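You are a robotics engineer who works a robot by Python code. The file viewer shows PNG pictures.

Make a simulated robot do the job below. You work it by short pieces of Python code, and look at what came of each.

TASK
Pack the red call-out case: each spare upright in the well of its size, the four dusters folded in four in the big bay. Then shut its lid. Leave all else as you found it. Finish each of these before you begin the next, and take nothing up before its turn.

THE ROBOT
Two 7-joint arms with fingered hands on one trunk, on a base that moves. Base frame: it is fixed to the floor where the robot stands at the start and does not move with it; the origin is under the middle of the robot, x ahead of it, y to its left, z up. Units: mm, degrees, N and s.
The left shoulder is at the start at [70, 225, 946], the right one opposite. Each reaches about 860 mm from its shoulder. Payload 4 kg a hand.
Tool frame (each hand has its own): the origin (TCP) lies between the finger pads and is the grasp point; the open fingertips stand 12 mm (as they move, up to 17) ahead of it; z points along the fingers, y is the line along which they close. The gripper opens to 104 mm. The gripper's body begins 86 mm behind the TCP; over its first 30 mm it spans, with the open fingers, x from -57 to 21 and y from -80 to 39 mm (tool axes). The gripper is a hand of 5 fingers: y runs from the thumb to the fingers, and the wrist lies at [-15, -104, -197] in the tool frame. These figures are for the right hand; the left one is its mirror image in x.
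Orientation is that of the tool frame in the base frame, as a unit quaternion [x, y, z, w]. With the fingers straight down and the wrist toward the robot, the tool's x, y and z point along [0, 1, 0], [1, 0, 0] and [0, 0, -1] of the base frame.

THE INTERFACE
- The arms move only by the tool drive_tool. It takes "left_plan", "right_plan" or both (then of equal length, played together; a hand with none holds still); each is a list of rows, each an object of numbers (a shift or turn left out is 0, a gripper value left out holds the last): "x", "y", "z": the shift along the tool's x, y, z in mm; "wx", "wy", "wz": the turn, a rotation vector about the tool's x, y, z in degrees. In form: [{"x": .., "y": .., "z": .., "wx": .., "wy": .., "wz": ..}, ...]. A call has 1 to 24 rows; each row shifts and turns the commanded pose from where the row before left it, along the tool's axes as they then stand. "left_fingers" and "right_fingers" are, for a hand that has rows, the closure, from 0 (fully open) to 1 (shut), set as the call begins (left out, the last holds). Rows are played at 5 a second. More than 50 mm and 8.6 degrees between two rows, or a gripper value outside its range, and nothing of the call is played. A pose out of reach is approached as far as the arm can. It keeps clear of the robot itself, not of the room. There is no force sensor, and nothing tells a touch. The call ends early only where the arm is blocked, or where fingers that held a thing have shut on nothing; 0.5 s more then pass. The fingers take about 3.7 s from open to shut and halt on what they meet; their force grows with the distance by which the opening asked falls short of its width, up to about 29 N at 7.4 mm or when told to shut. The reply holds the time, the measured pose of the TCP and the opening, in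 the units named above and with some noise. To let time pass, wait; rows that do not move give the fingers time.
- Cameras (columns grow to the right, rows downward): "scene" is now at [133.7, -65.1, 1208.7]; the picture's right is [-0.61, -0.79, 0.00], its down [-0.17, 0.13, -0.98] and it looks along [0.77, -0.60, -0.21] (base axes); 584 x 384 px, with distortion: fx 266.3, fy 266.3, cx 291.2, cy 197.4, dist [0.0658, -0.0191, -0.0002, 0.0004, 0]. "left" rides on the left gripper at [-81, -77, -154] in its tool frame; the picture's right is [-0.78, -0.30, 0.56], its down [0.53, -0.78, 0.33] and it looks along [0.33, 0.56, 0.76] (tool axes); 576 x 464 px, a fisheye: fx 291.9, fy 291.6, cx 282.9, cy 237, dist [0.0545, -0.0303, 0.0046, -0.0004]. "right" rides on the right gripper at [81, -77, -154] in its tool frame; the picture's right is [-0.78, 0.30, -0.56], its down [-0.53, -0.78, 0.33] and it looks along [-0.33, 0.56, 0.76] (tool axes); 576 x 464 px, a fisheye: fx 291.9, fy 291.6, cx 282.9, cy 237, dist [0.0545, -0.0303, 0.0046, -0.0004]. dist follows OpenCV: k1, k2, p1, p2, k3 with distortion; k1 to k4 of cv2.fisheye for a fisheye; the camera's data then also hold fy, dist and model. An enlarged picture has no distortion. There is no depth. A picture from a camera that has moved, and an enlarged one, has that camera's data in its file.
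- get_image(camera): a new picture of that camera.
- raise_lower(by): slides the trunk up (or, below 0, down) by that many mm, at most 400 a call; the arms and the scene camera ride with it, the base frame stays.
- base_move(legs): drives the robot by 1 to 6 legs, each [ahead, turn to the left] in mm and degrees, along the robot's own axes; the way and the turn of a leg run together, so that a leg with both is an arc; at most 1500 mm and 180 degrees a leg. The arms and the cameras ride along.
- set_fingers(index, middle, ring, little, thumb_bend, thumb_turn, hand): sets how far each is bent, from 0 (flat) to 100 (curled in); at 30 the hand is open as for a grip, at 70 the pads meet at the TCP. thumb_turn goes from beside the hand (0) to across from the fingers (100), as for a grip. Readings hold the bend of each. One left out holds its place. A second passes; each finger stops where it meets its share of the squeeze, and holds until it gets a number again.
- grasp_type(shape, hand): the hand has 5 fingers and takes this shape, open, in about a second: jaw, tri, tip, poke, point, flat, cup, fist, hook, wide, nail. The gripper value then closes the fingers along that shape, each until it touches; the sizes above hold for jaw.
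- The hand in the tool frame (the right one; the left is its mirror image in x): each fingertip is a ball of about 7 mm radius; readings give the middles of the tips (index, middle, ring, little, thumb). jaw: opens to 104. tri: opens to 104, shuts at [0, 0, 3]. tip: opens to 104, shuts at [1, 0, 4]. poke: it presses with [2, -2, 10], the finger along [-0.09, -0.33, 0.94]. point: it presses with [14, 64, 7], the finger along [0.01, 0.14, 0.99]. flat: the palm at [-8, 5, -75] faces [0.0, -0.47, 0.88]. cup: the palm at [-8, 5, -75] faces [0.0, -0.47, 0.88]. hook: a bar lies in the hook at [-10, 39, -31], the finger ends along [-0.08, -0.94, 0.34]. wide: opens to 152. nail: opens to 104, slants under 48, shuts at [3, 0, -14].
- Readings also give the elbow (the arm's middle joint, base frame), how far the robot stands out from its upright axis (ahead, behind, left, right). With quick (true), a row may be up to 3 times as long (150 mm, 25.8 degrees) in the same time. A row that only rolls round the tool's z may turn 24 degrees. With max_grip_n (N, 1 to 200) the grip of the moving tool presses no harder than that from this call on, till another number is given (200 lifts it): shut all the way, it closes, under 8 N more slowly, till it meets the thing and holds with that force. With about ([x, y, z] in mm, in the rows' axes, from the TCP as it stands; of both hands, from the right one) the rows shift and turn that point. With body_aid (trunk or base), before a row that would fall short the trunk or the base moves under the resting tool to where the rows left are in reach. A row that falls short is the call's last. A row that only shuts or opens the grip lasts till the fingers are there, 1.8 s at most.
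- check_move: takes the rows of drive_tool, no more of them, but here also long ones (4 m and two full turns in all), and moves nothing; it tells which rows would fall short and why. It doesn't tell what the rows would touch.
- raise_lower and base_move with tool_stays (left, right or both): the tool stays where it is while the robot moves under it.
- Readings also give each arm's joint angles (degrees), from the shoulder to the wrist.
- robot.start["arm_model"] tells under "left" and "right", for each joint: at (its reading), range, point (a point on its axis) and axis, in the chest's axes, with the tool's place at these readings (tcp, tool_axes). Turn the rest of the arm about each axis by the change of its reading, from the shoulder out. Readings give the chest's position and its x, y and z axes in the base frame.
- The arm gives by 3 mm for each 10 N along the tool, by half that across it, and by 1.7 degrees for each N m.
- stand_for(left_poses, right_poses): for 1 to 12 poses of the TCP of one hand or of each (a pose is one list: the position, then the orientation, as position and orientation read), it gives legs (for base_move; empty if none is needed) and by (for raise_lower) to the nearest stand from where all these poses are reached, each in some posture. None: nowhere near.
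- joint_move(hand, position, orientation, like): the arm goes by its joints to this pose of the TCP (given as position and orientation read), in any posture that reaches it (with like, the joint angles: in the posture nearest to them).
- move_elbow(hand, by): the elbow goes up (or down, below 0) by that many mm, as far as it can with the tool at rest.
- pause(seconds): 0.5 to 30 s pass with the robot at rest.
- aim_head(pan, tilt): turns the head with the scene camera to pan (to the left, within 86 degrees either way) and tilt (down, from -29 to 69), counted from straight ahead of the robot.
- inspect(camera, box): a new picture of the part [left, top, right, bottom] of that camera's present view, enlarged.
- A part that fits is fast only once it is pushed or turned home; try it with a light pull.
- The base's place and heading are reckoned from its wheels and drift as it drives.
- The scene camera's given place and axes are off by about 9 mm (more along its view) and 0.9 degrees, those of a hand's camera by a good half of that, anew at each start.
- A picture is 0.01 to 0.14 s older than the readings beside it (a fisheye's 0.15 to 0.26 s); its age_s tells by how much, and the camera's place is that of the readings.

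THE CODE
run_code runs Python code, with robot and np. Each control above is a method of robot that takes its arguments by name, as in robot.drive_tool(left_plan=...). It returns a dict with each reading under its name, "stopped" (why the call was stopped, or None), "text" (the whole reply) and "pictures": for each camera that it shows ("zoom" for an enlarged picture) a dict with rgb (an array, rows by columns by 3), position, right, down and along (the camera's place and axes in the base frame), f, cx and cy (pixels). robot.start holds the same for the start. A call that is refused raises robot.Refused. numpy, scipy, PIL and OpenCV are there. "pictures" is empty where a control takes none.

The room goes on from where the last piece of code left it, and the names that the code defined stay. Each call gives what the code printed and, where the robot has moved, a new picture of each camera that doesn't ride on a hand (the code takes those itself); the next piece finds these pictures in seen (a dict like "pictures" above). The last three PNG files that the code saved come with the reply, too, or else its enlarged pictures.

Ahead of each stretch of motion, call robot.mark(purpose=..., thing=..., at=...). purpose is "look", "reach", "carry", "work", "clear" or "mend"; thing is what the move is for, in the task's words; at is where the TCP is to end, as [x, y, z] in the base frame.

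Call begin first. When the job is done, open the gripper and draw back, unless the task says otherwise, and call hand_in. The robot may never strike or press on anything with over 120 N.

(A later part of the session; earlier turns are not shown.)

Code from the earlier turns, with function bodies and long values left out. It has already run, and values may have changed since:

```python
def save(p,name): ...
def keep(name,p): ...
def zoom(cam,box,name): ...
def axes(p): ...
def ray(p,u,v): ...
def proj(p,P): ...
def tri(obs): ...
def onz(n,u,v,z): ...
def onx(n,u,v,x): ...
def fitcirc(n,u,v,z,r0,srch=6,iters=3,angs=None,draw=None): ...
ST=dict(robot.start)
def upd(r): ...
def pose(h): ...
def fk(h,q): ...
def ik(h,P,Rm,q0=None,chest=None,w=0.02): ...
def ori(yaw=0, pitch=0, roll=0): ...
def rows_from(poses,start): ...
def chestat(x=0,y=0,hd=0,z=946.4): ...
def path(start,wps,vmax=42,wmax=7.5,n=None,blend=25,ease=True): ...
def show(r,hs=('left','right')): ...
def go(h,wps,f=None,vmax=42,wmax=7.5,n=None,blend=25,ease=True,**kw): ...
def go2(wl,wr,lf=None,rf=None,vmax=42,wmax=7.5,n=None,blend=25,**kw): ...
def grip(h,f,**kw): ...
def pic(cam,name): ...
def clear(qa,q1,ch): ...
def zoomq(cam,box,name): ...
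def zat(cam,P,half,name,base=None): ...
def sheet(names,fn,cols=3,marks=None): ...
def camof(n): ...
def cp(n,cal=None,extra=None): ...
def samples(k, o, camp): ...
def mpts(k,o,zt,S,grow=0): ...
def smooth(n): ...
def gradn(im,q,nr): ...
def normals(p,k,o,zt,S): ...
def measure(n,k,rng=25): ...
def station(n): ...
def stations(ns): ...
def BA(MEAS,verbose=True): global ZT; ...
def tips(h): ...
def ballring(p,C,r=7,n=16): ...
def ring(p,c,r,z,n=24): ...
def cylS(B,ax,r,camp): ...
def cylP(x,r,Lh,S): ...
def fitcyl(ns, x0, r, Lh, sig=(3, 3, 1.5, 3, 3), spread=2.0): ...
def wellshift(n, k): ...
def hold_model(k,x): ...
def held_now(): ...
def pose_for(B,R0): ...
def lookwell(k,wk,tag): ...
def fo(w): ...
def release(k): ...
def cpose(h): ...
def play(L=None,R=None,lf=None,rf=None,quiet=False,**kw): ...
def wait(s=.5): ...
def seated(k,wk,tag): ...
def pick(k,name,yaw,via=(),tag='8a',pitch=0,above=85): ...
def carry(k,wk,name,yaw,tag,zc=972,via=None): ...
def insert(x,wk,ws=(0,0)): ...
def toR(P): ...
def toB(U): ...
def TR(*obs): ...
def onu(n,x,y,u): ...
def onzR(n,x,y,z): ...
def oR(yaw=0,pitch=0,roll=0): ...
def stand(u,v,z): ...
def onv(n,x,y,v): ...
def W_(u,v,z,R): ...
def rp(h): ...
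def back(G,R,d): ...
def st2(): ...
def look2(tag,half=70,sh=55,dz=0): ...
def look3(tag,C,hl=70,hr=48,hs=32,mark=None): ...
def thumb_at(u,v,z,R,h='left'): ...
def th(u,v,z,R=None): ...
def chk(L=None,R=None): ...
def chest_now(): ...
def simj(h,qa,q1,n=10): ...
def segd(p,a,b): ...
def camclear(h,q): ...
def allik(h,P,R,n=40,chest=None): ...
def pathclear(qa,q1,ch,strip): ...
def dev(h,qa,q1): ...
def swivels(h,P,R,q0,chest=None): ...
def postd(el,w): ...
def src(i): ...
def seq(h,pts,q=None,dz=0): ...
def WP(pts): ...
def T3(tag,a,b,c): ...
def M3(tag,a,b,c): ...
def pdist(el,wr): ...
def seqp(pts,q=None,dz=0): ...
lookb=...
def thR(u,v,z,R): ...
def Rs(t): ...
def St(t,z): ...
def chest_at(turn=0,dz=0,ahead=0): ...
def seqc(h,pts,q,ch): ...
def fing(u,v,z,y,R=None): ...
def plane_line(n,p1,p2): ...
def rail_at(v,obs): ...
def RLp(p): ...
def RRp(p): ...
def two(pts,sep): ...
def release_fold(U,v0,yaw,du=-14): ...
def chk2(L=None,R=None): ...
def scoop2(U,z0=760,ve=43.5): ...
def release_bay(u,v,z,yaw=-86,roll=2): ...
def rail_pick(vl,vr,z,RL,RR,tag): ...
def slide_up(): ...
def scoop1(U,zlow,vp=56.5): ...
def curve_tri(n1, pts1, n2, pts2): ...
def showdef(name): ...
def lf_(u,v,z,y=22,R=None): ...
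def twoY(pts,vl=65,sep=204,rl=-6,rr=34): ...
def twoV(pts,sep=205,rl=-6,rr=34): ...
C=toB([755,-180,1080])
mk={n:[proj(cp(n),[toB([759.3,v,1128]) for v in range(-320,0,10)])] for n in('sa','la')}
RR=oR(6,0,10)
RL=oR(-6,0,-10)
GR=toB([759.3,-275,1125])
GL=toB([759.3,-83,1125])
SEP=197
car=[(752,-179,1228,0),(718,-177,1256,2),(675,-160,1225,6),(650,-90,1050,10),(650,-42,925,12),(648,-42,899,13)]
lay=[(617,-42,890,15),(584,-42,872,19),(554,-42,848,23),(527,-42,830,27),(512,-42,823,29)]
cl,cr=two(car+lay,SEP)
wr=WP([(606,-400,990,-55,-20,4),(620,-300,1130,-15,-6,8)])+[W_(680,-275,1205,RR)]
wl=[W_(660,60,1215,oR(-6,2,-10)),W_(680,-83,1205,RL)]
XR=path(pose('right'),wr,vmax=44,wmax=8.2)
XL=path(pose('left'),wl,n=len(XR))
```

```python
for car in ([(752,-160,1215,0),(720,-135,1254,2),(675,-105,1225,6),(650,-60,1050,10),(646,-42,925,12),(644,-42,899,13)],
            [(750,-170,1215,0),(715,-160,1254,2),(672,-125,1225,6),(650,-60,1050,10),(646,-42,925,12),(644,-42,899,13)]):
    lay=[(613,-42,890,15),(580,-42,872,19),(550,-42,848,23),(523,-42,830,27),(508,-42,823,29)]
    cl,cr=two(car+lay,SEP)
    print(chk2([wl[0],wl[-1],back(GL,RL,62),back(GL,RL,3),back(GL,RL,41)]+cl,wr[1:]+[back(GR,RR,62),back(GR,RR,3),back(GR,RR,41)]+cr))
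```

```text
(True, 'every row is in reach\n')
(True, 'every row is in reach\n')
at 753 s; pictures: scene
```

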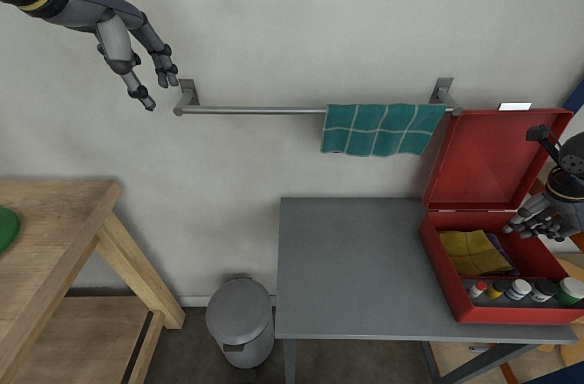

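```python
XR=path(pose('right'),wr,vmax=44,wmax=8.2); XL=path(pose('left'),wl,n=len(XR))
robot.mark(purpose='reach',thing='teal duster',at=GR.round().tolist())
r=play(L=XL,R=XR,lf=fo(48),rf=fo(48)); wait(); st2(); print(toR(np.array(ST['right_elbow'])),toR(np.array(ST['left_elbow'])))
Cr=toB([759.5,-300,1128]);Cl=toB([759.5,-55,1128])
zat('left',Cr,45,'la');zat('right',Cl,45,'ra');zat('scene',Cr,14,'sa');zat('scene',Cl,14,'sb')
mk={n:[proj(cp(n),[toB([759.3,v,1128]) for v in range(-330,20,10)])] for n in('sa','la','ra','sb')}
sheet(['la','sa','ra','sb'],'a.png',2,mk)
```

```text
left [685.4, 12.2, 1205.9] w 47.3 q [128.5, -7.8, -106.4, 63.6, 109.5, -59.8, 57.9] el [353.0, 270.0, 1383.0]
right [710.5, -177.8, 1205.2] w 48.1 q [88.5, 70.6, -47.8, 100.9, 82.7, -94.7, 36.1] el [464.0, -427.0, 1196.0]
left [ 680.9  -83.5 1205. ] w 47.3 [[-8.8, 30.4, 4.2], [8.6, 31.1, 4.2], [0.0, -32.0, 3.1]]
right [ 679.5 -275.2 1205. ] w 48.1 [[9.2, 30.7, 4.5], [-7.7, 31.6, 4.3], [0.6, -33.1, 3.5]]
[ 400.06 -487.42 1196.  ] [ 387.14  218.24 1383.  ]
at 757 s; pictures: scene, a.png
```

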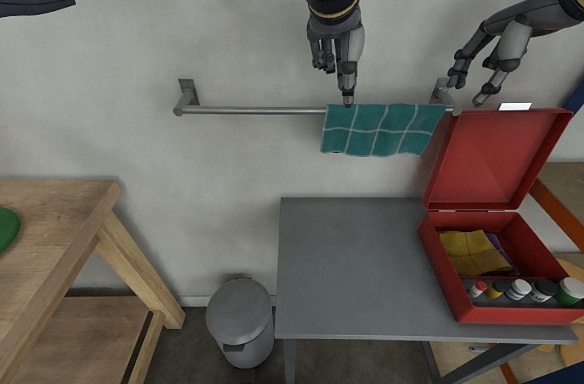

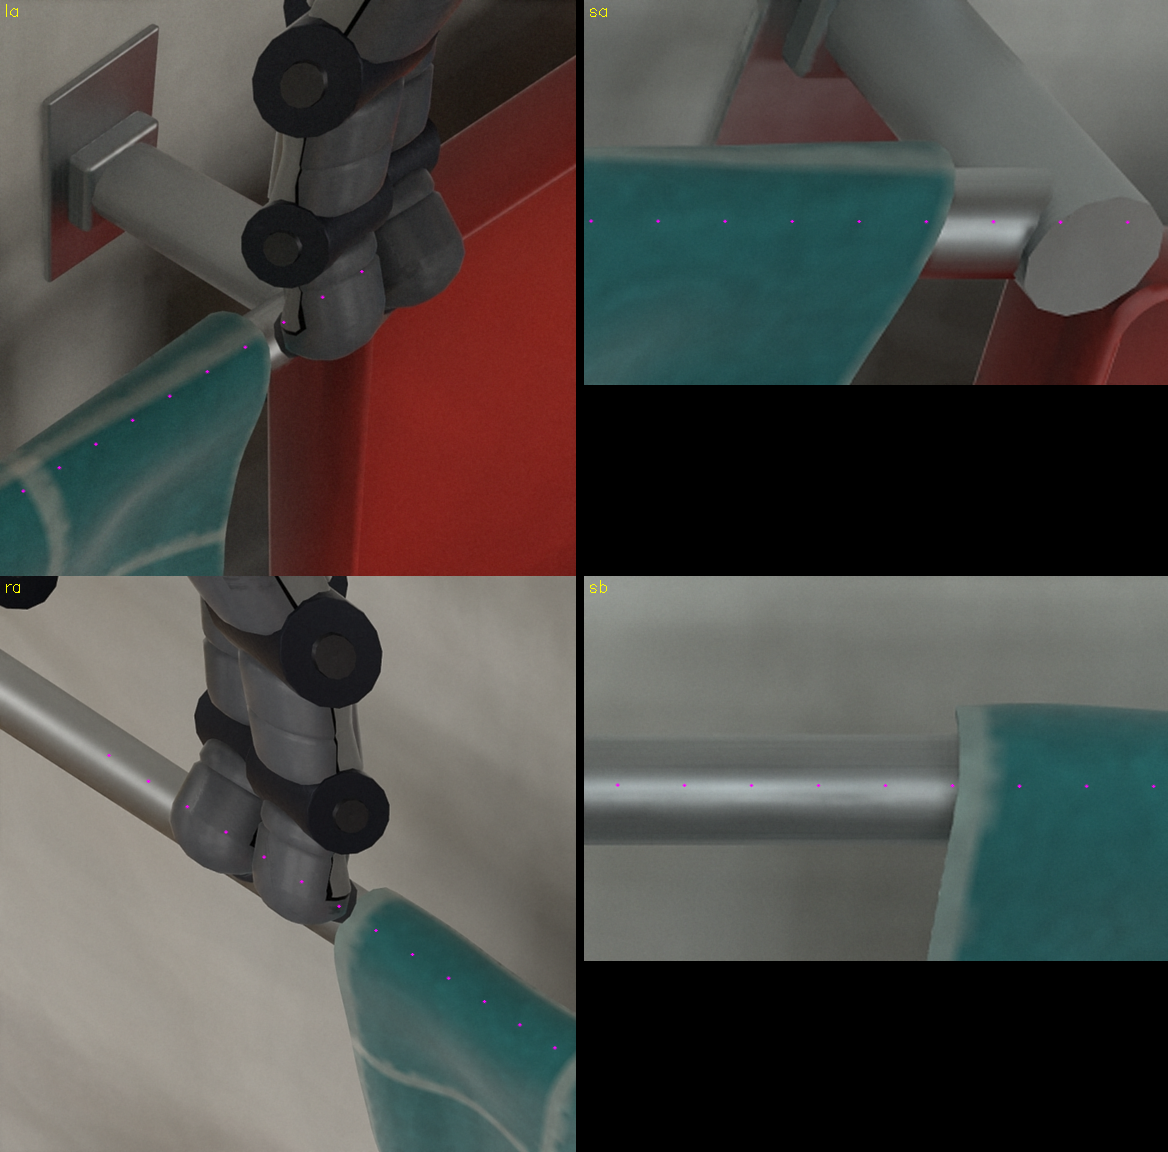

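```python
if rail_pick(-84,-278,1128,RL,RR,'28'):
    robot.mark(purpose='carry',thing='teal duster',at=toB([508,-141,823]).round().tolist())
    slide_up(); look2('29')
```

```text
every row is in reach
left [763.3, 24.2, 1128.5] w 47.3 q [107.3, -14.7, -93.4, 43.9, 88.2, -63.3, 47.6] el [405.9, 248.0, 1279.0]
right [791.0, -169.2, 1128.2] w 48.1 q [79.6, 65.7, -51.3, 89.7, 76.3, -81.9, 28.5] el [484.0, -406.0, 1171.0]
left [ 760.   -82.6 1128.5] w 11.7 [[-9.2, 14.5, 5.1], [9.5, 12.7, 4.0], [-0.4, -17.8, 4.2]]
right [ 759.7 -278.2 1128.5] w 10.1 [[9.4, 14.4, 5.2], [-9.7, 11.7, 5.3], [0.4, -17.9, 4.0]]
left [761.8, 23.9, 1167.3] w 9.4 q [110.1, -16.5, -90.1, 38.8, 89.7, -67.0, 43.8] el [402.0, 236.0, 1293.0]
right [788.7, -170.0, 1166.9] w 7.0 q [84.3, 63.4, -49.9, 87.1, 76.4, -87.4, 27.7] el [493.0, -397.0, 1183.0]
left [ 757.8  -82.4 1167. ] w 9.4 [[-8.7, 8.9, 4.0], [9.2, 8.6, 2.9], [-0.3, -9.3, 1.6]]
right [ 757.3 -278.3 1166.6] w 7.0 [[8.7, 8.1, 4.9], [-8.8, 8.0, 3.7], [-0.3, -9.1, 2.3]]
at 767 s; pictures: scene, b.png, a.png
```

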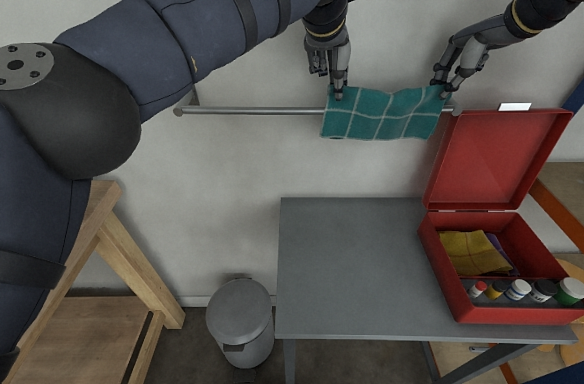

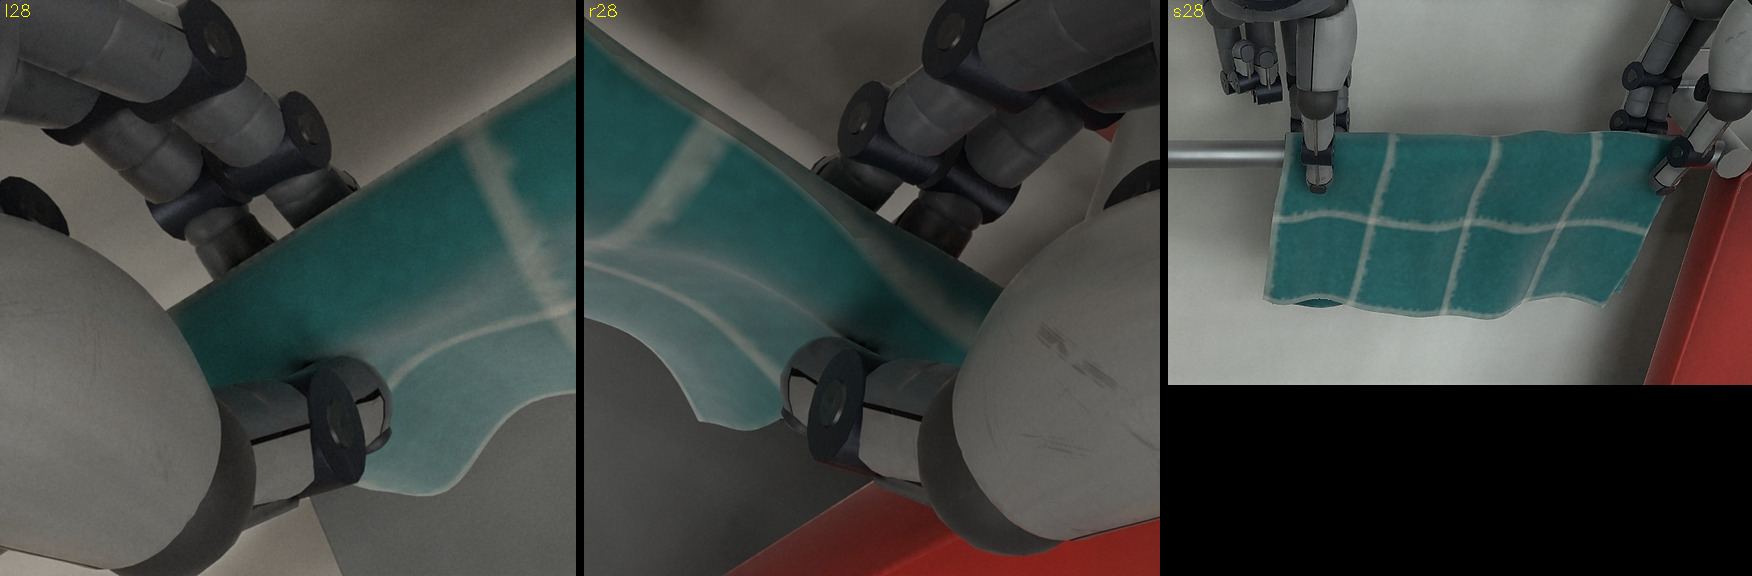

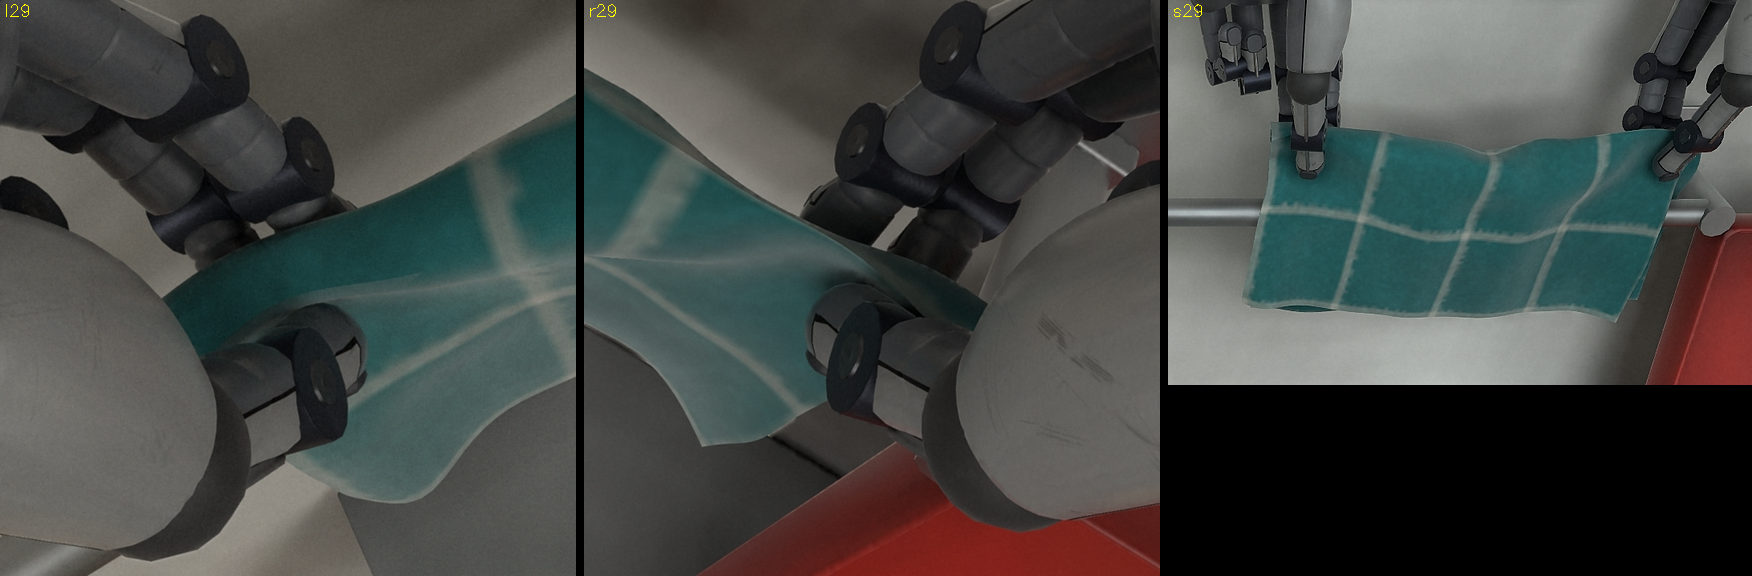

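```python
SEP=199
car=[(750,-172,1215,0),(715,-160,1254,2),(672,-125,1225,6),(650,-60,1050,10),(646,-41,925,12),(644,-41,899,13)]
lay=[(613,-41,890,15),(580,-41,872,19),(550,-41,848,23),(523,-41,830,27),(508,-41,823,29)]
wl,wr=two(car,SEP); ll,lr=two(lay,SEP)
if chk(wl+ll,wr+lr):
    r=go2(wl,wr,lf=1,rf=1,vmax=30,max_grip_n=8,blend=30); wait(0.5)
    st2(); look2('30',half=150,sh=65,dz=50)
```

```text
every row is in reach
left [629.2, 146.5, 898.5] w 5.7 q [89.5, 20.8, -112.0, 106.6, 26.8, -54.7, 102.5] el [351.0, 443.0, 1176.0]
right [656.8, -48.5, 899.1] w 3.4 q [48.3, 68.1, -69.0, 128.8, 20.0, -61.5, 83.9] el [448.0, -425.0, 1098.0]
left [643.6  57.9 899. ] w 5.7 [[-7.6, 8.4, 3.4], [8.8, 8.1, 3.1], [0.6, -8.0, 2.5]]
right [ 643.8 -139.6  899.3] w 3.4 [[8.0, 6.8, 3.2], [-8.9, 6.9, 3.5], [0.5, -7.8, 2.1]]
at 772 s; pictures: scene, a.png
```

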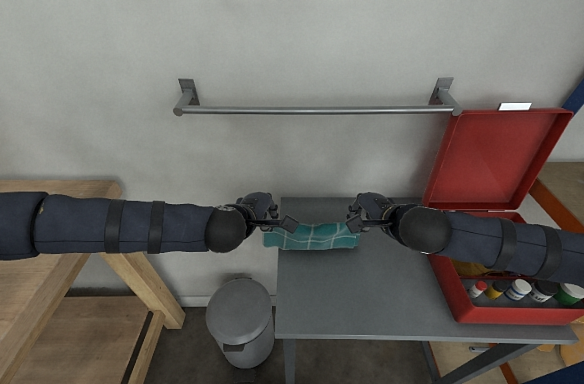

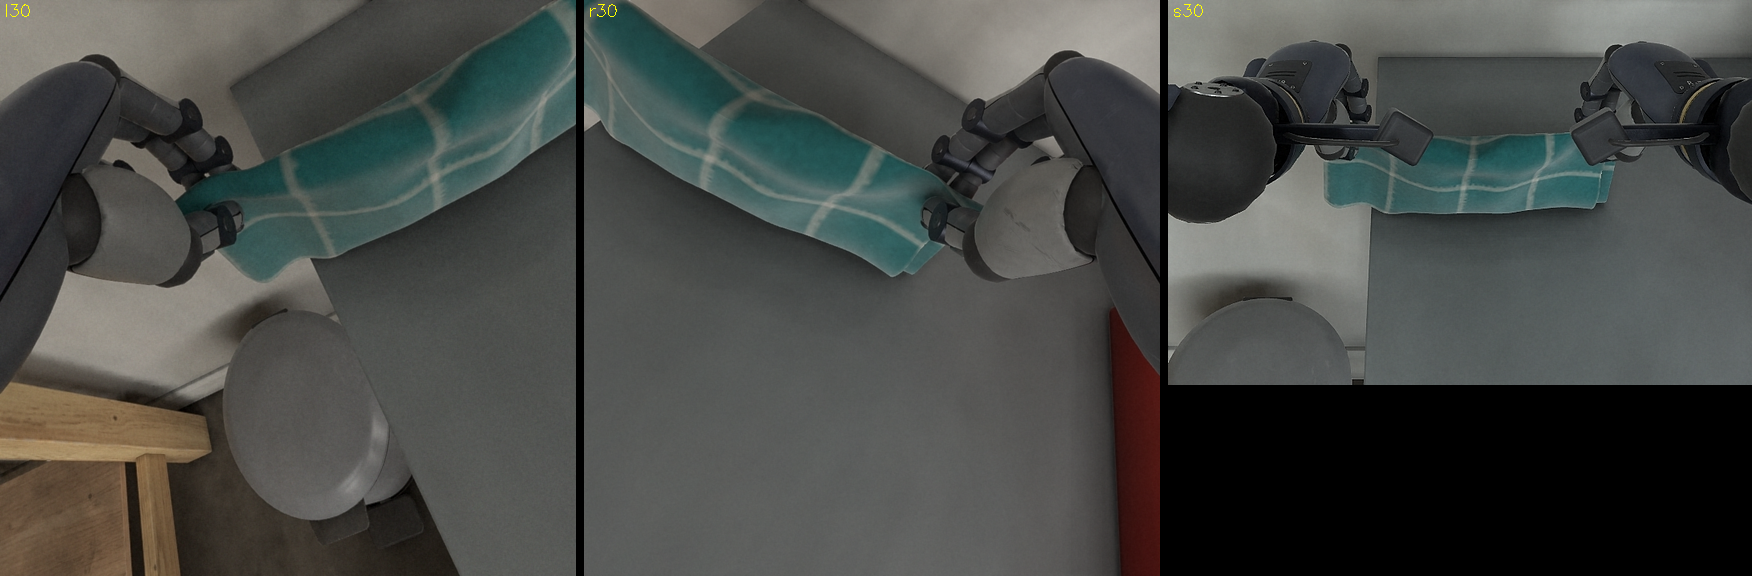

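```python
print(M3('30',(334,256),(616-584,141),(1392-1168,213)),M3('30',(441,207),(706-584,191),(1461-1168,213)),M3('30',None,(808-584,234),(1528-1168,209)))
go2(ll,lr,vmax=16,wmax=5); wait(); st2(); look2('31',half=130,sh=62,dz=0)
```

```text
([637.0, 28.0, 800.0], [1.9, 0.4, 1.6]) ([626.0, -34.0, 820.0], [1.1, 0.7, 1.3]) ([637.0, -93.0, 809.0], [0.2, 0.2])
left [493.9, 128.4, 822.7] w 5.7 q [67.5, 23.2, -123.6, 123.6, -20.2, -84.1, 119.9] el [315.0, 446.0, 1057.0]
right [523.8, -68.0, 822.4] w 3.4 q [16.3, 65.8, -80.8, 137.3, -43.4, -74.9, 111.6] el [386.0, -440.9, 1040.0]
left [507.3  57.8 822.8] w 5.7 [[-7.6, 8.4, 3.4], [8.8, 8.1, 3.1], [0.6, -8.0, 2.5]]
right [ 509.1 -140.4  822.3] w 3.4 [[8.0, 6.8, 3.2], [-8.9, 6.9, 3.5], [0.5, -7.8, 2.1]]
at 775 s; pictures: scene, a.png
```

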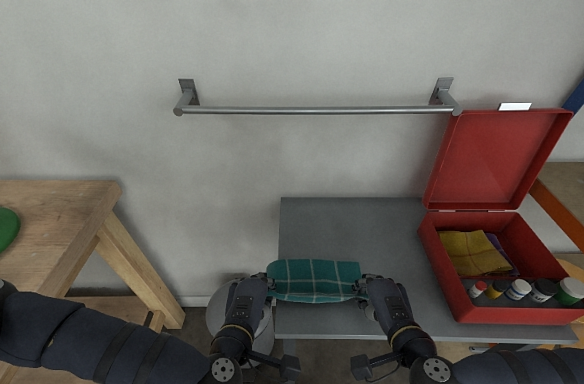

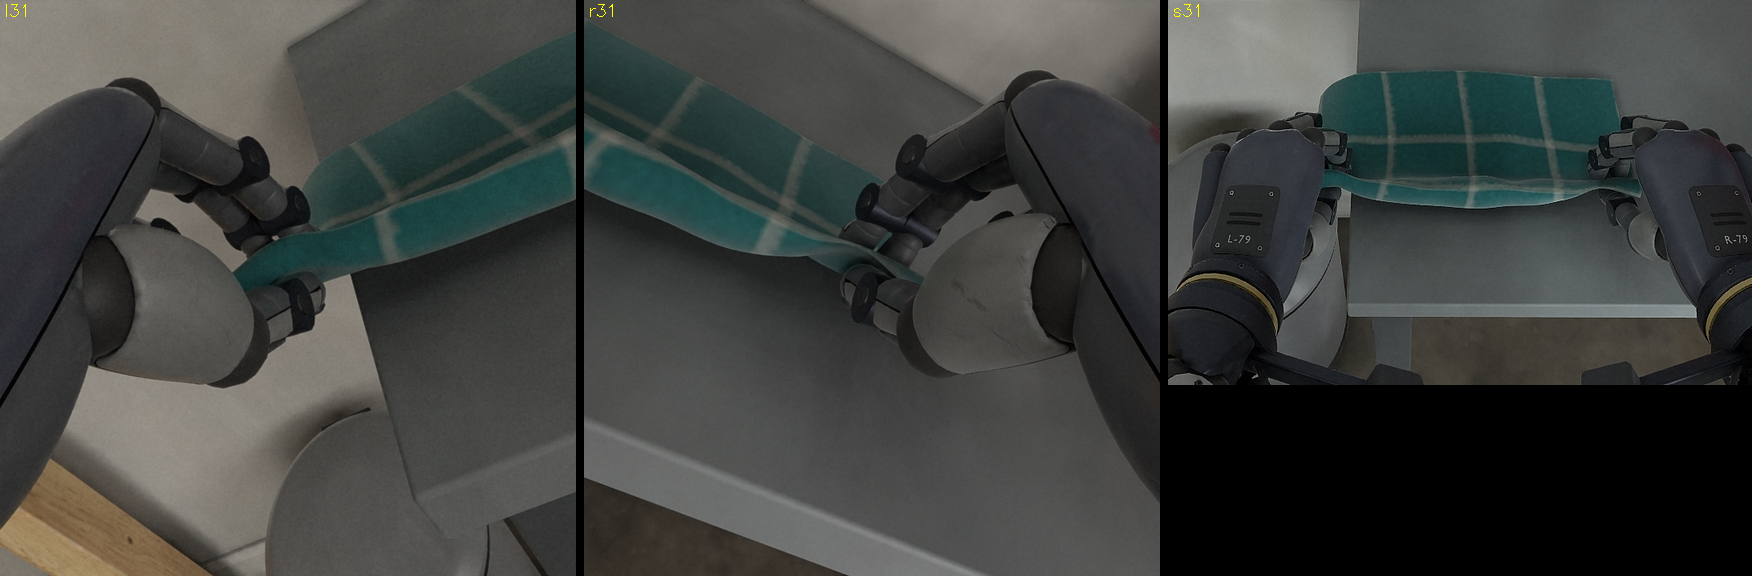

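```python
du=8
rl,rr=two([(u+du,-41,z,p) for u,z,p in[(498,824,29),(496,825,29),(492,826,29),(487,827,29),(481,829,28),(476,834,26),(474,846,23),(476,864,19)]],SEP)
rr2=rr[:5]+WP([(477+du,-143,835,6,29,10),(478+du,-152,843,8,31,10),(489+du,-170,852,11,31,10)])
wl=WP([(505,110,885,-30,25,-6),(535,150,836,-70,42)]); wr=WP([(545,-200,872,28,22,8),(590,-216,930,48,12,6),(592,-216,960,57,5,5)])
XL=rl+path(rl[-1],wl,vmax=36,wmax=8);XR=rr2+path(rr2[-1],wr,vmax=30,wmax=8)
robot.mark(purpose='clear',thing='teal duster',at=wl[-1][0].round().tolist())
if chk(XL,XR):
    play(L=XL,R=XR,lf=fo(34),rf=fo(34)); wait(); st2()
    lookb('32',toB([543,-30,800]),hl=110,hr=110,hs=58,g=.75)
```

```text
every row is in reach
left [508.9, 223.7, 835.8] w 33.0 q [25.1, 43.6, -47.8, 93.9, -50.3, 45.4, 90.4] el [126.0, 486.0, 967.0]
right [615.0, -132.1, 960.3] w 33.0 q [-25.4, 137.5, -14.9, 119.4, 40.1, 21.7, 63.1] el [433.0, -353.0, 1395.0]
left [535.  150.6 835.5] w 33.0 [[-7.8, 23.5, 4.3], [9.2, 24.2, 4.2], [-0.7, -25.3, 2.6]]
right [ 590.7 -216.4  960.3] w 33.0 [[8.5, 24.4, 4.3], [-9.0, 23.9, 3.6], [0.0, -24.7, 2.3]]
at 781 s; pictures: scene, a.png
```

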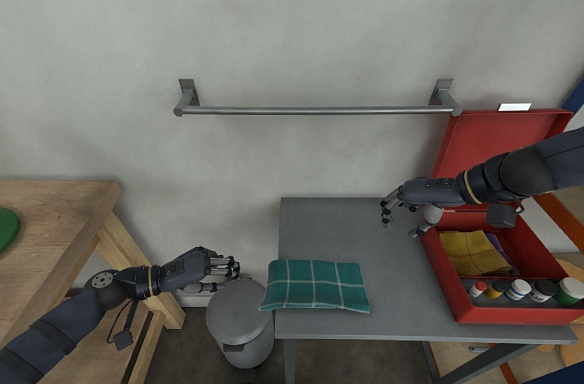

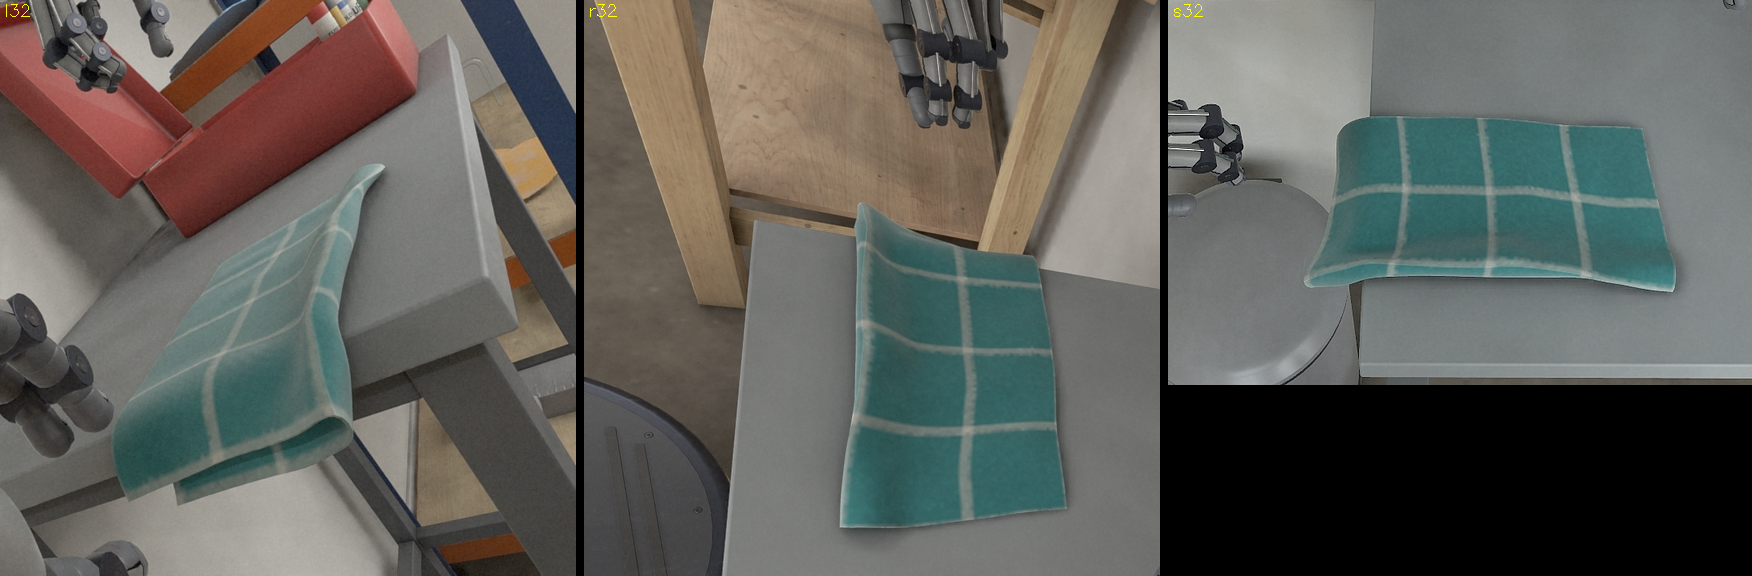

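```python
print('right end: hem',M3('32',(210,277),(1067-584,508),(1642-1168,129)),'c1',M3('32',(384,167),(841-584,526),(1674-1168,290)))
print('left end: c1',M3('32',(352,428),(860-584,203),(1305-1168,282)),'mid',M3('32',(217,455),None,(1336-1168,198)),'top hem',M3('32',(128,500),None,(1338-1168,135)))
print('cross',M3('32',(221,354),(964-584,279),(1406-1168,188)),M3('32',(252,298),(967-584,351),(1489-1168,193)),M3('32',(274,253),(968-584,432),(1576-1168,198)))
print('midstripe',M3('32',(316,292),(868-584,327),(1491-1168,264)),M3('32',(306,322),(866-584,247),(1395-1168,265)))
for v in (50,56,62): print(v,onv('l32',178,503,v).round(),onv('l32',282,474,v).round())
zat('left',toB([545,55,780]),60,'la');zat('scene',toB([545,55,790]),22,'sa');sheet(['la','sa'],'a.png',2)
```

```text
right end: hem ([607.0, -160.0, 793.0], [8.5, 4.1, 5.0]) c1 ([478.0, -160.0, 801.0], [0.6, 0.3, 0.4])
left end: c1 ([487.0, 84.0, 786.0], [3.2, 1.9, 1.9]) mid ([550.0, 67.0, 781.0], [1.2, 1.2]) top hem ([607.0, 70.0, 775.0], [0.5, 0.5])
cross ([549.0, 15.0, 802.0], [1.2, 1.2, 0.5]) ([547.0, -44.0, 801.0], [1.2, 1.5, 1.4]) ([544.0, -105.0, 801.0], [1.1, 1.0, 1.3])
midstripe ([500.0, -34.0, 795.0], [10.8, 9.0, 8.0]) ([494.0, 26.0, 805.0], [5.2, 3.9, 3.7])
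50 [599.  50. 752.] [539.  50. 751.]
56 [594.  56. 756.] [536.  56. 755.]
62 [588.  62. 760.] [532.  62. 759.]
at 781 s; pictures: a.png
```

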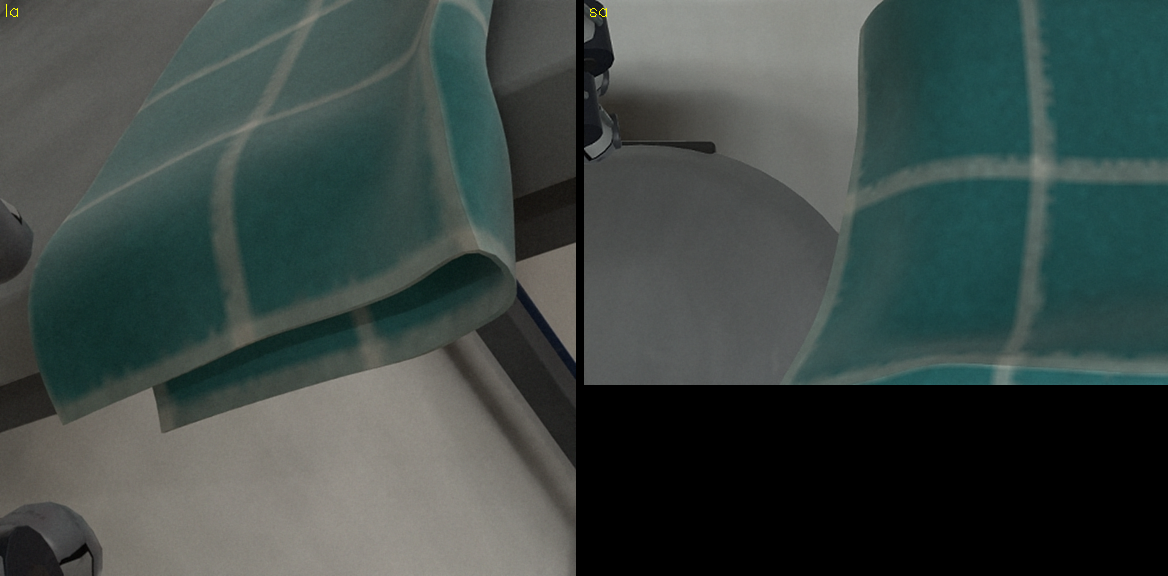

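```python
U=543
robot.mark(purpose='reach',thing='teal duster',at=toB([U,56.5,805]).round().tolist())
if scoop1(U,735):
    lookb('33',toB([U,55,800]),hl=80,hr=50,hs=36,g=.75)
```

```text
every row is in reach
left [526.5, 157.1, 777.9] w 66.6 q [39.4, 2.6, -46.0, 12.7, -34.2, 107.6, 51.4] el [296.0, 318.0, 940.0]
left [530.7, 129.7, 821.1] w 66.6 q [30.9, 11.0, -44.9, 44.7, -32.7, 90.6, 62.6] el [241.0, 349.0, 914.0]
left [530.6, 131.4, 806.6] w 0.0 q [32.2, 8.9, -45.2, 38.0, -32.9, 94.0, 59.9] el [252.0, 341.0, 916.9]
left [543.7  56.4 806.2] w 0.0 [[-8.7, 3.6, 5.7], [8.4, 5.7, 5.4], [0.2, -8.8, 3.0]]
right [ 590.7 -216.5  960.2] w 33.0 [[8.5, 24.4, 4.3], [-9.0, 23.9, 3.6], [0.0, -24.7, 2.3]]
at 789 s; pictures: scene, a.png
```

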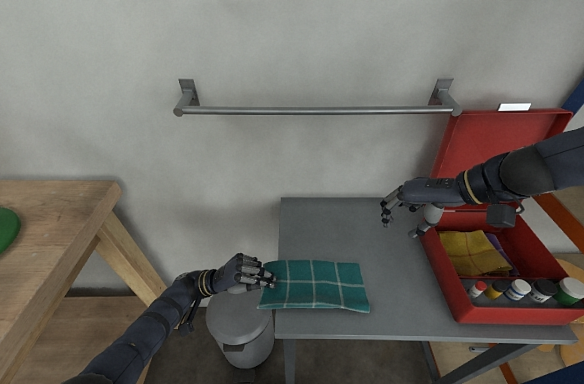

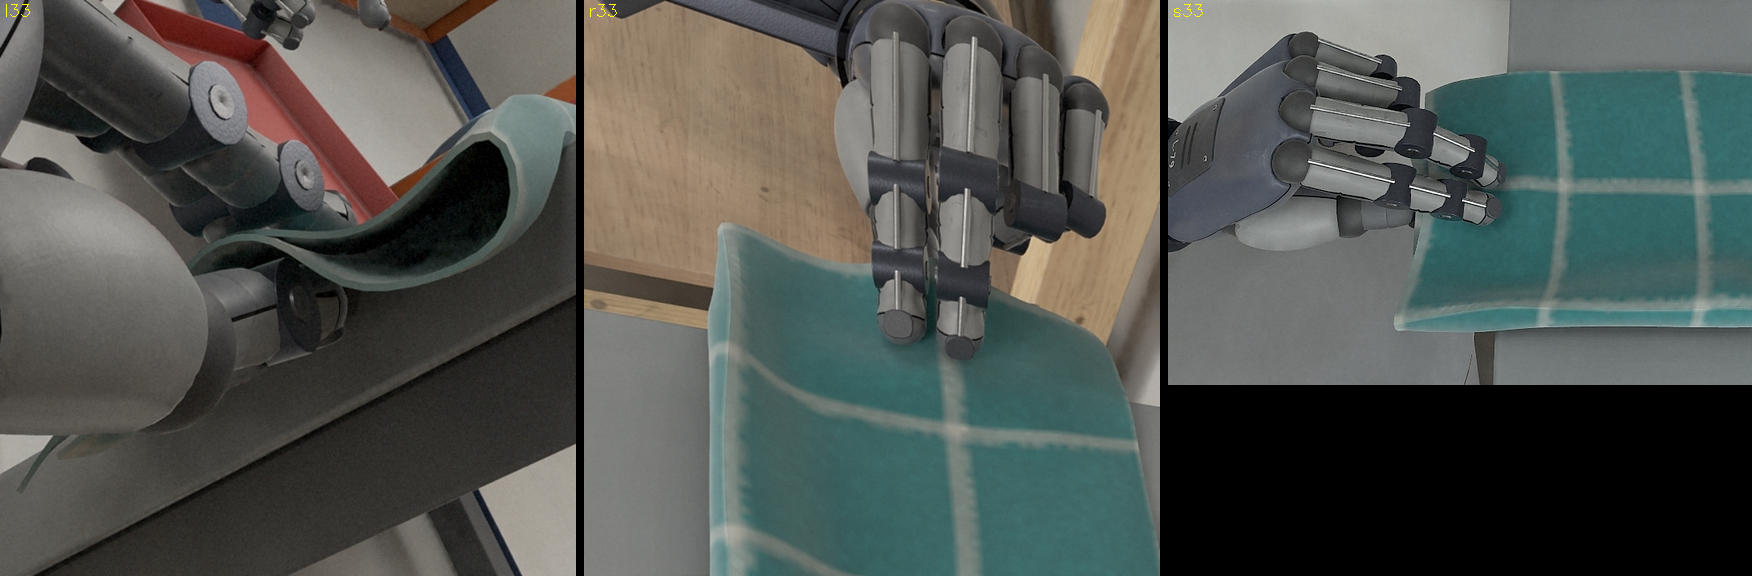

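```python
robot.mark(purpose='work',thing='teal duster',at=toB([U,-24,832]).round().tolist())
a=WP([(U,85,833,-90,64),(U,108,874,-90,46),(U,114,905,-90,34)])
b=WP([(U,75,908,-90,18),(U,30,890,-90,-5),(U,2,860,-90,-20),(U,-10,840,-90,-29),(U,-24,832,-90,-48)])
ok,t=chk2(a+b);print(ok,t)
if ok:
    go('left',a,vmax=18,wmax=6); wait(); st2()
    lookb('34',toB([543,20,830]),hl=130,hr=80,hs=55,g=.75)
```

```text
True every row is in reach

left [522.1, 188.5, 904.9] w 0.0 q [45.6, 37.4, -56.1, 90.9, -57.1, 62.8, 104.0] el [215.0, 487.0, 1004.0]
left [543.1 114.  904.6] w 0.0 [[-8.7, 3.6, 5.7], [7.7, 4.6, 4.9], [0.4, -7.9, 3.5]]
right [ 590.8 -216.4  960.2] w 33.0 [[8.5, 24.4, 4.3], [-9.0, 23.9, 3.6], [0.0, -24.7, 2.3]]
at 792 s; pictures: scene, a.png
```

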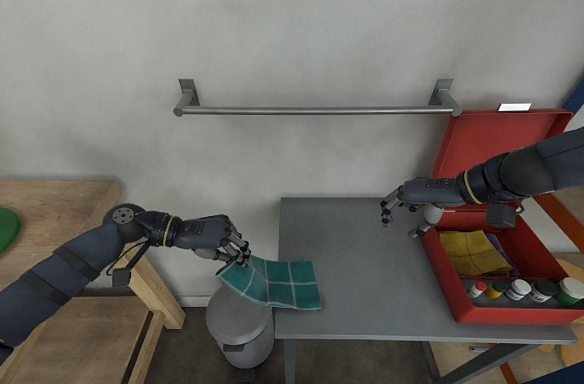

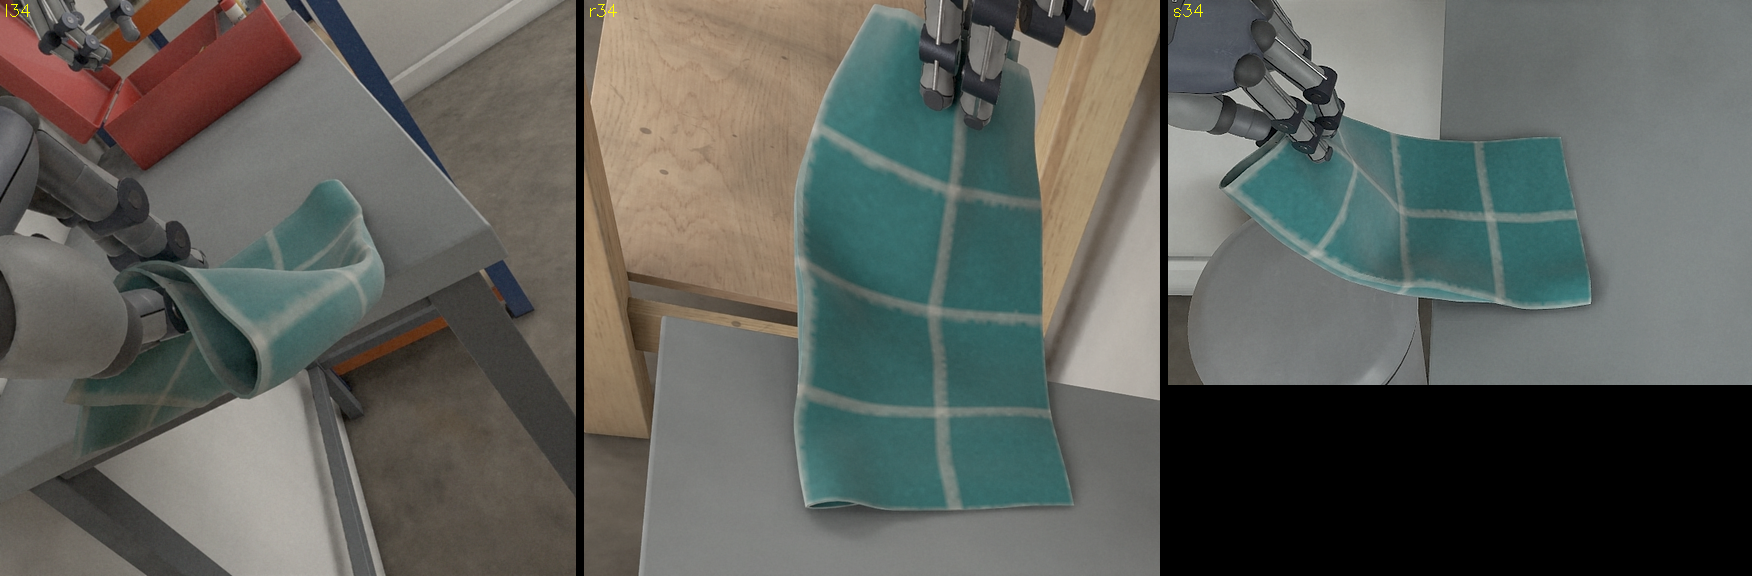

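```python
print('hem',M3('34',None,(1073-584,504),(1561-1168,138)),'mid',M3('34',None,(953-584,508),(1576-1168,215)),'c1',M3('34',(322,181),(807-584,507),(1591-1168,303)))
print('s3',M3('34',None,(941-584,412),(1490-1168,217)),'s2',M3('34',None,(935-584,313),(1401-1168,212)),'s1',M3('34',None,(955-584,191),(1356-1168,165)))
print('mouth',M3('34',(258,340),(875-584,8),(1232-1168,180)))
```

```text
hem ([606.0, -43.0, 799.0], [0.4, 0.4]) mid ([546.0, -50.0, 799.0], [0.2, 0.2]) c1 ([489.0, -58.0, 806.0], [6.5, 2.7, 4.6])
s3 ([544.0, 8.0, 799.0], [0.1, 0.1]) s2 ([544.0, 67.0, 808.0], [0.4, 0.4]) s1 ([546.0, 92.0, 865.0], [0.7, 0.7])
mouth ([512.0, 156.0, 900.0], [2.5, 0.6, 3.1])
at 792 s; pictures: none, as the robot has not moved
```

```python
b=WP([(U,120,905,-90,34),(U,75,908,-89,18),(U+1,30,890,-88,-5),(U+2,0,860,-86,-22),(U+3,-14,842,-86,-33),(U+3,-24,834,-86,-43)])
e=WP([(U+3,-29,832,-86,-48)])
ok,t=chk2(b+e); print(ok,t)
if ok:
    go('left',b[:1],vmax=12)
    go('left',b[1:],vmax=18,wmax=6); wait(); st2()
    lookb('35',toB([545,5,815]),hl=130,hr=60,hs=40,g=.75)
```

```text
True every row is in reach

left [521.3, 194.2, 905.3] w 0.0 q [45.6, 37.8, -55.8, 90.6, -56.5, 63.5, 103.5] el [214.0, 489.0, 1005.0]
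left [543.9, 51.7, 833.9] w 0.0 q [70.9, -13.0, -91.7, 66.3, -109.9, 91.0, 162.7] el [402.0, 256.0, 1082.0]
left [546.  -24.1 833.9] w 0.0 [[-8.7, 3.6, 5.7], [7.7, 4.6, 4.9], [0.4, -7.9, 3.5]]
right [ 590.9 -216.6  960.1] w 33.0 [[8.5, 24.4, 4.3], [-9.0, 23.9, 3.6], [0.0, -24.7, 2.3]]
at 797 s; pictures: scene, a.png
```

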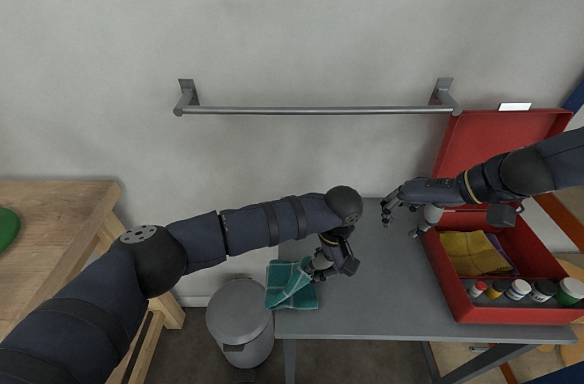

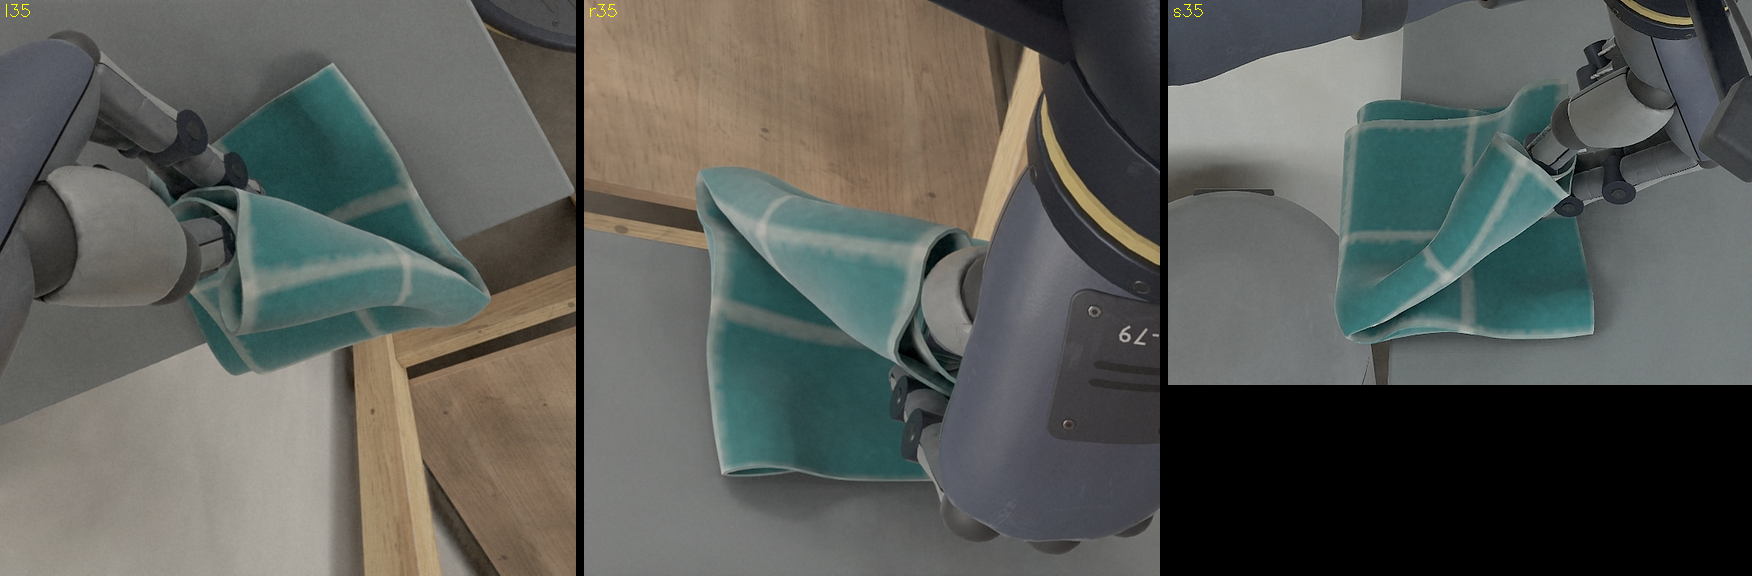

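```python
un=WP([(U+2,0,862,-87,-20),(U+1,30,890,-88,-2),(U,72,907,-90,22),(U,108,903,-90,40)])
for name,f in {'lead55':[(U,98,908,-88,10),(U,72,908,-82,-20),(U+1,35,893,-80,-44),(U+2,2,865,-82,-55),(U+3,-18,843,-85,-55),(U+3,-28,834,-86,-50)],
          'lead48':[(U,98,908,-88,10),(U,72,908,-82,-18),(U+1,35,893,-80,-38),(U+2,2,865,-82,-48),(U+3,-18,843,-85,-49),(U+3,-28,833,-86,-48)],
          'lead48n':[(U,98,908,-90,10),(U,72,908,-88,-18),(U+1,35,893,-88,-38),(U+2,2,865,-88,-48),(U+3,-18,843,-87,-49),(U+3,-28,833,-86,-48)]}.items():
    print(name,chk2(un+WP(f)))
seq('left',un+WP(f))
```

```text
lead55 (True, 'every row is in reach\n')
lead48 (True, 'every row is in reach\n')
lead48n (True, 'every row is in reach\n')
[545.   0. 862.] q [  67.    6.  -81.   88. -107.   79.  159.] e 0.0 el [ 418.  307. 1063.] wr [ 558.   31. 1083.]
[544.  30. 890.] q [ 61.  20. -71.  97. -98.  71. 149.] e 0.0 el [ 378.  377. 1041.] wr [ 556.  128. 1091.]
[543.  72. 907.] q [ 47.  30. -54.  96. -78.  66. 123.] e 0.0 el [310. 421. 995.] wr [ 558.  243. 1051.]
[543. 108. 903.] q [ 36.  31. -42.  88. -62.  70. 103.] e 0.0 el [267. 419. 960.] wr [558. 315. 987.]
[543.  98. 908.] q [ 50.  29. -54.  99. -88.  74. 132.] e 0.0 el [ 321.  420. 1006.] wr [ 558.  235. 1084.]
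[543.  72. 908.] q [  63.   16.  -67.   97. -106.   89.  153.] e 0.0 el [ 391.  361. 1049.] wr [ 557.  111. 1128.]
[544.  35. 893.] q [  69.    0.  -78.   85. -112.  100.  160.] e 0.0 el [ 429.  275. 1073.] wr [ 560.   -4. 1113.]
[545.   2. 865.] q [  69.  -11.  -85.   71. -116.  102.  160.] e 0.0 el [ 432.  208. 1074.] wr [ 563.  -74. 1075.]
[546. -18. 843.] q [  68.  -16.  -87.   63. -118.  100.  160.] e 0.0 el [ 427.  180. 1068.] wr [ 565.  -98. 1051.]
[546. -28. 833.] q [  67.  -17.  -87.   61. -118.   98.  160.] e 0.0 el [ 424.  172. 1064.] wr [ 566. -104. 1043.]
at 797 s; pictures: scene
```

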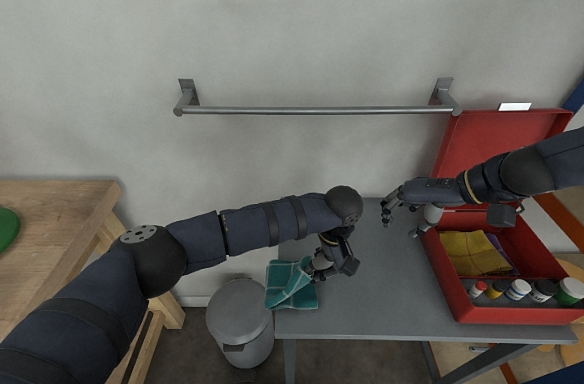

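```python
robot.mark(purpose='mend',thing='teal duster',at=un[-1][0].round().tolist())
go('left',un,vmax=20,wmax=7); wait(); st2()
lookb('36',toB([543,40,845]),hl=130,hr=80,hs=50,g=.75)
```

```text
left [523.5, 182.4, 902.8] w 0.0 q [38.8, 33.4, -47.5, 88.4, -57.8, 66.9, 101.3] el [208.0, 465.0, 974.0]
left [543.7 107.3 902.9] w 0.0 [[-8.2, 3.0, 4.8], [7.6, 4.2, 5.8], [0.4, -7.9, 3.5]]
right [ 590.8 -216.4  960.2] w 33.0 [[8.5, 24.4, 4.3], [-9.0, 23.9, 3.6], [0.0, -24.7, 2.3]]
at 801 s; pictures: scene, a.png
```

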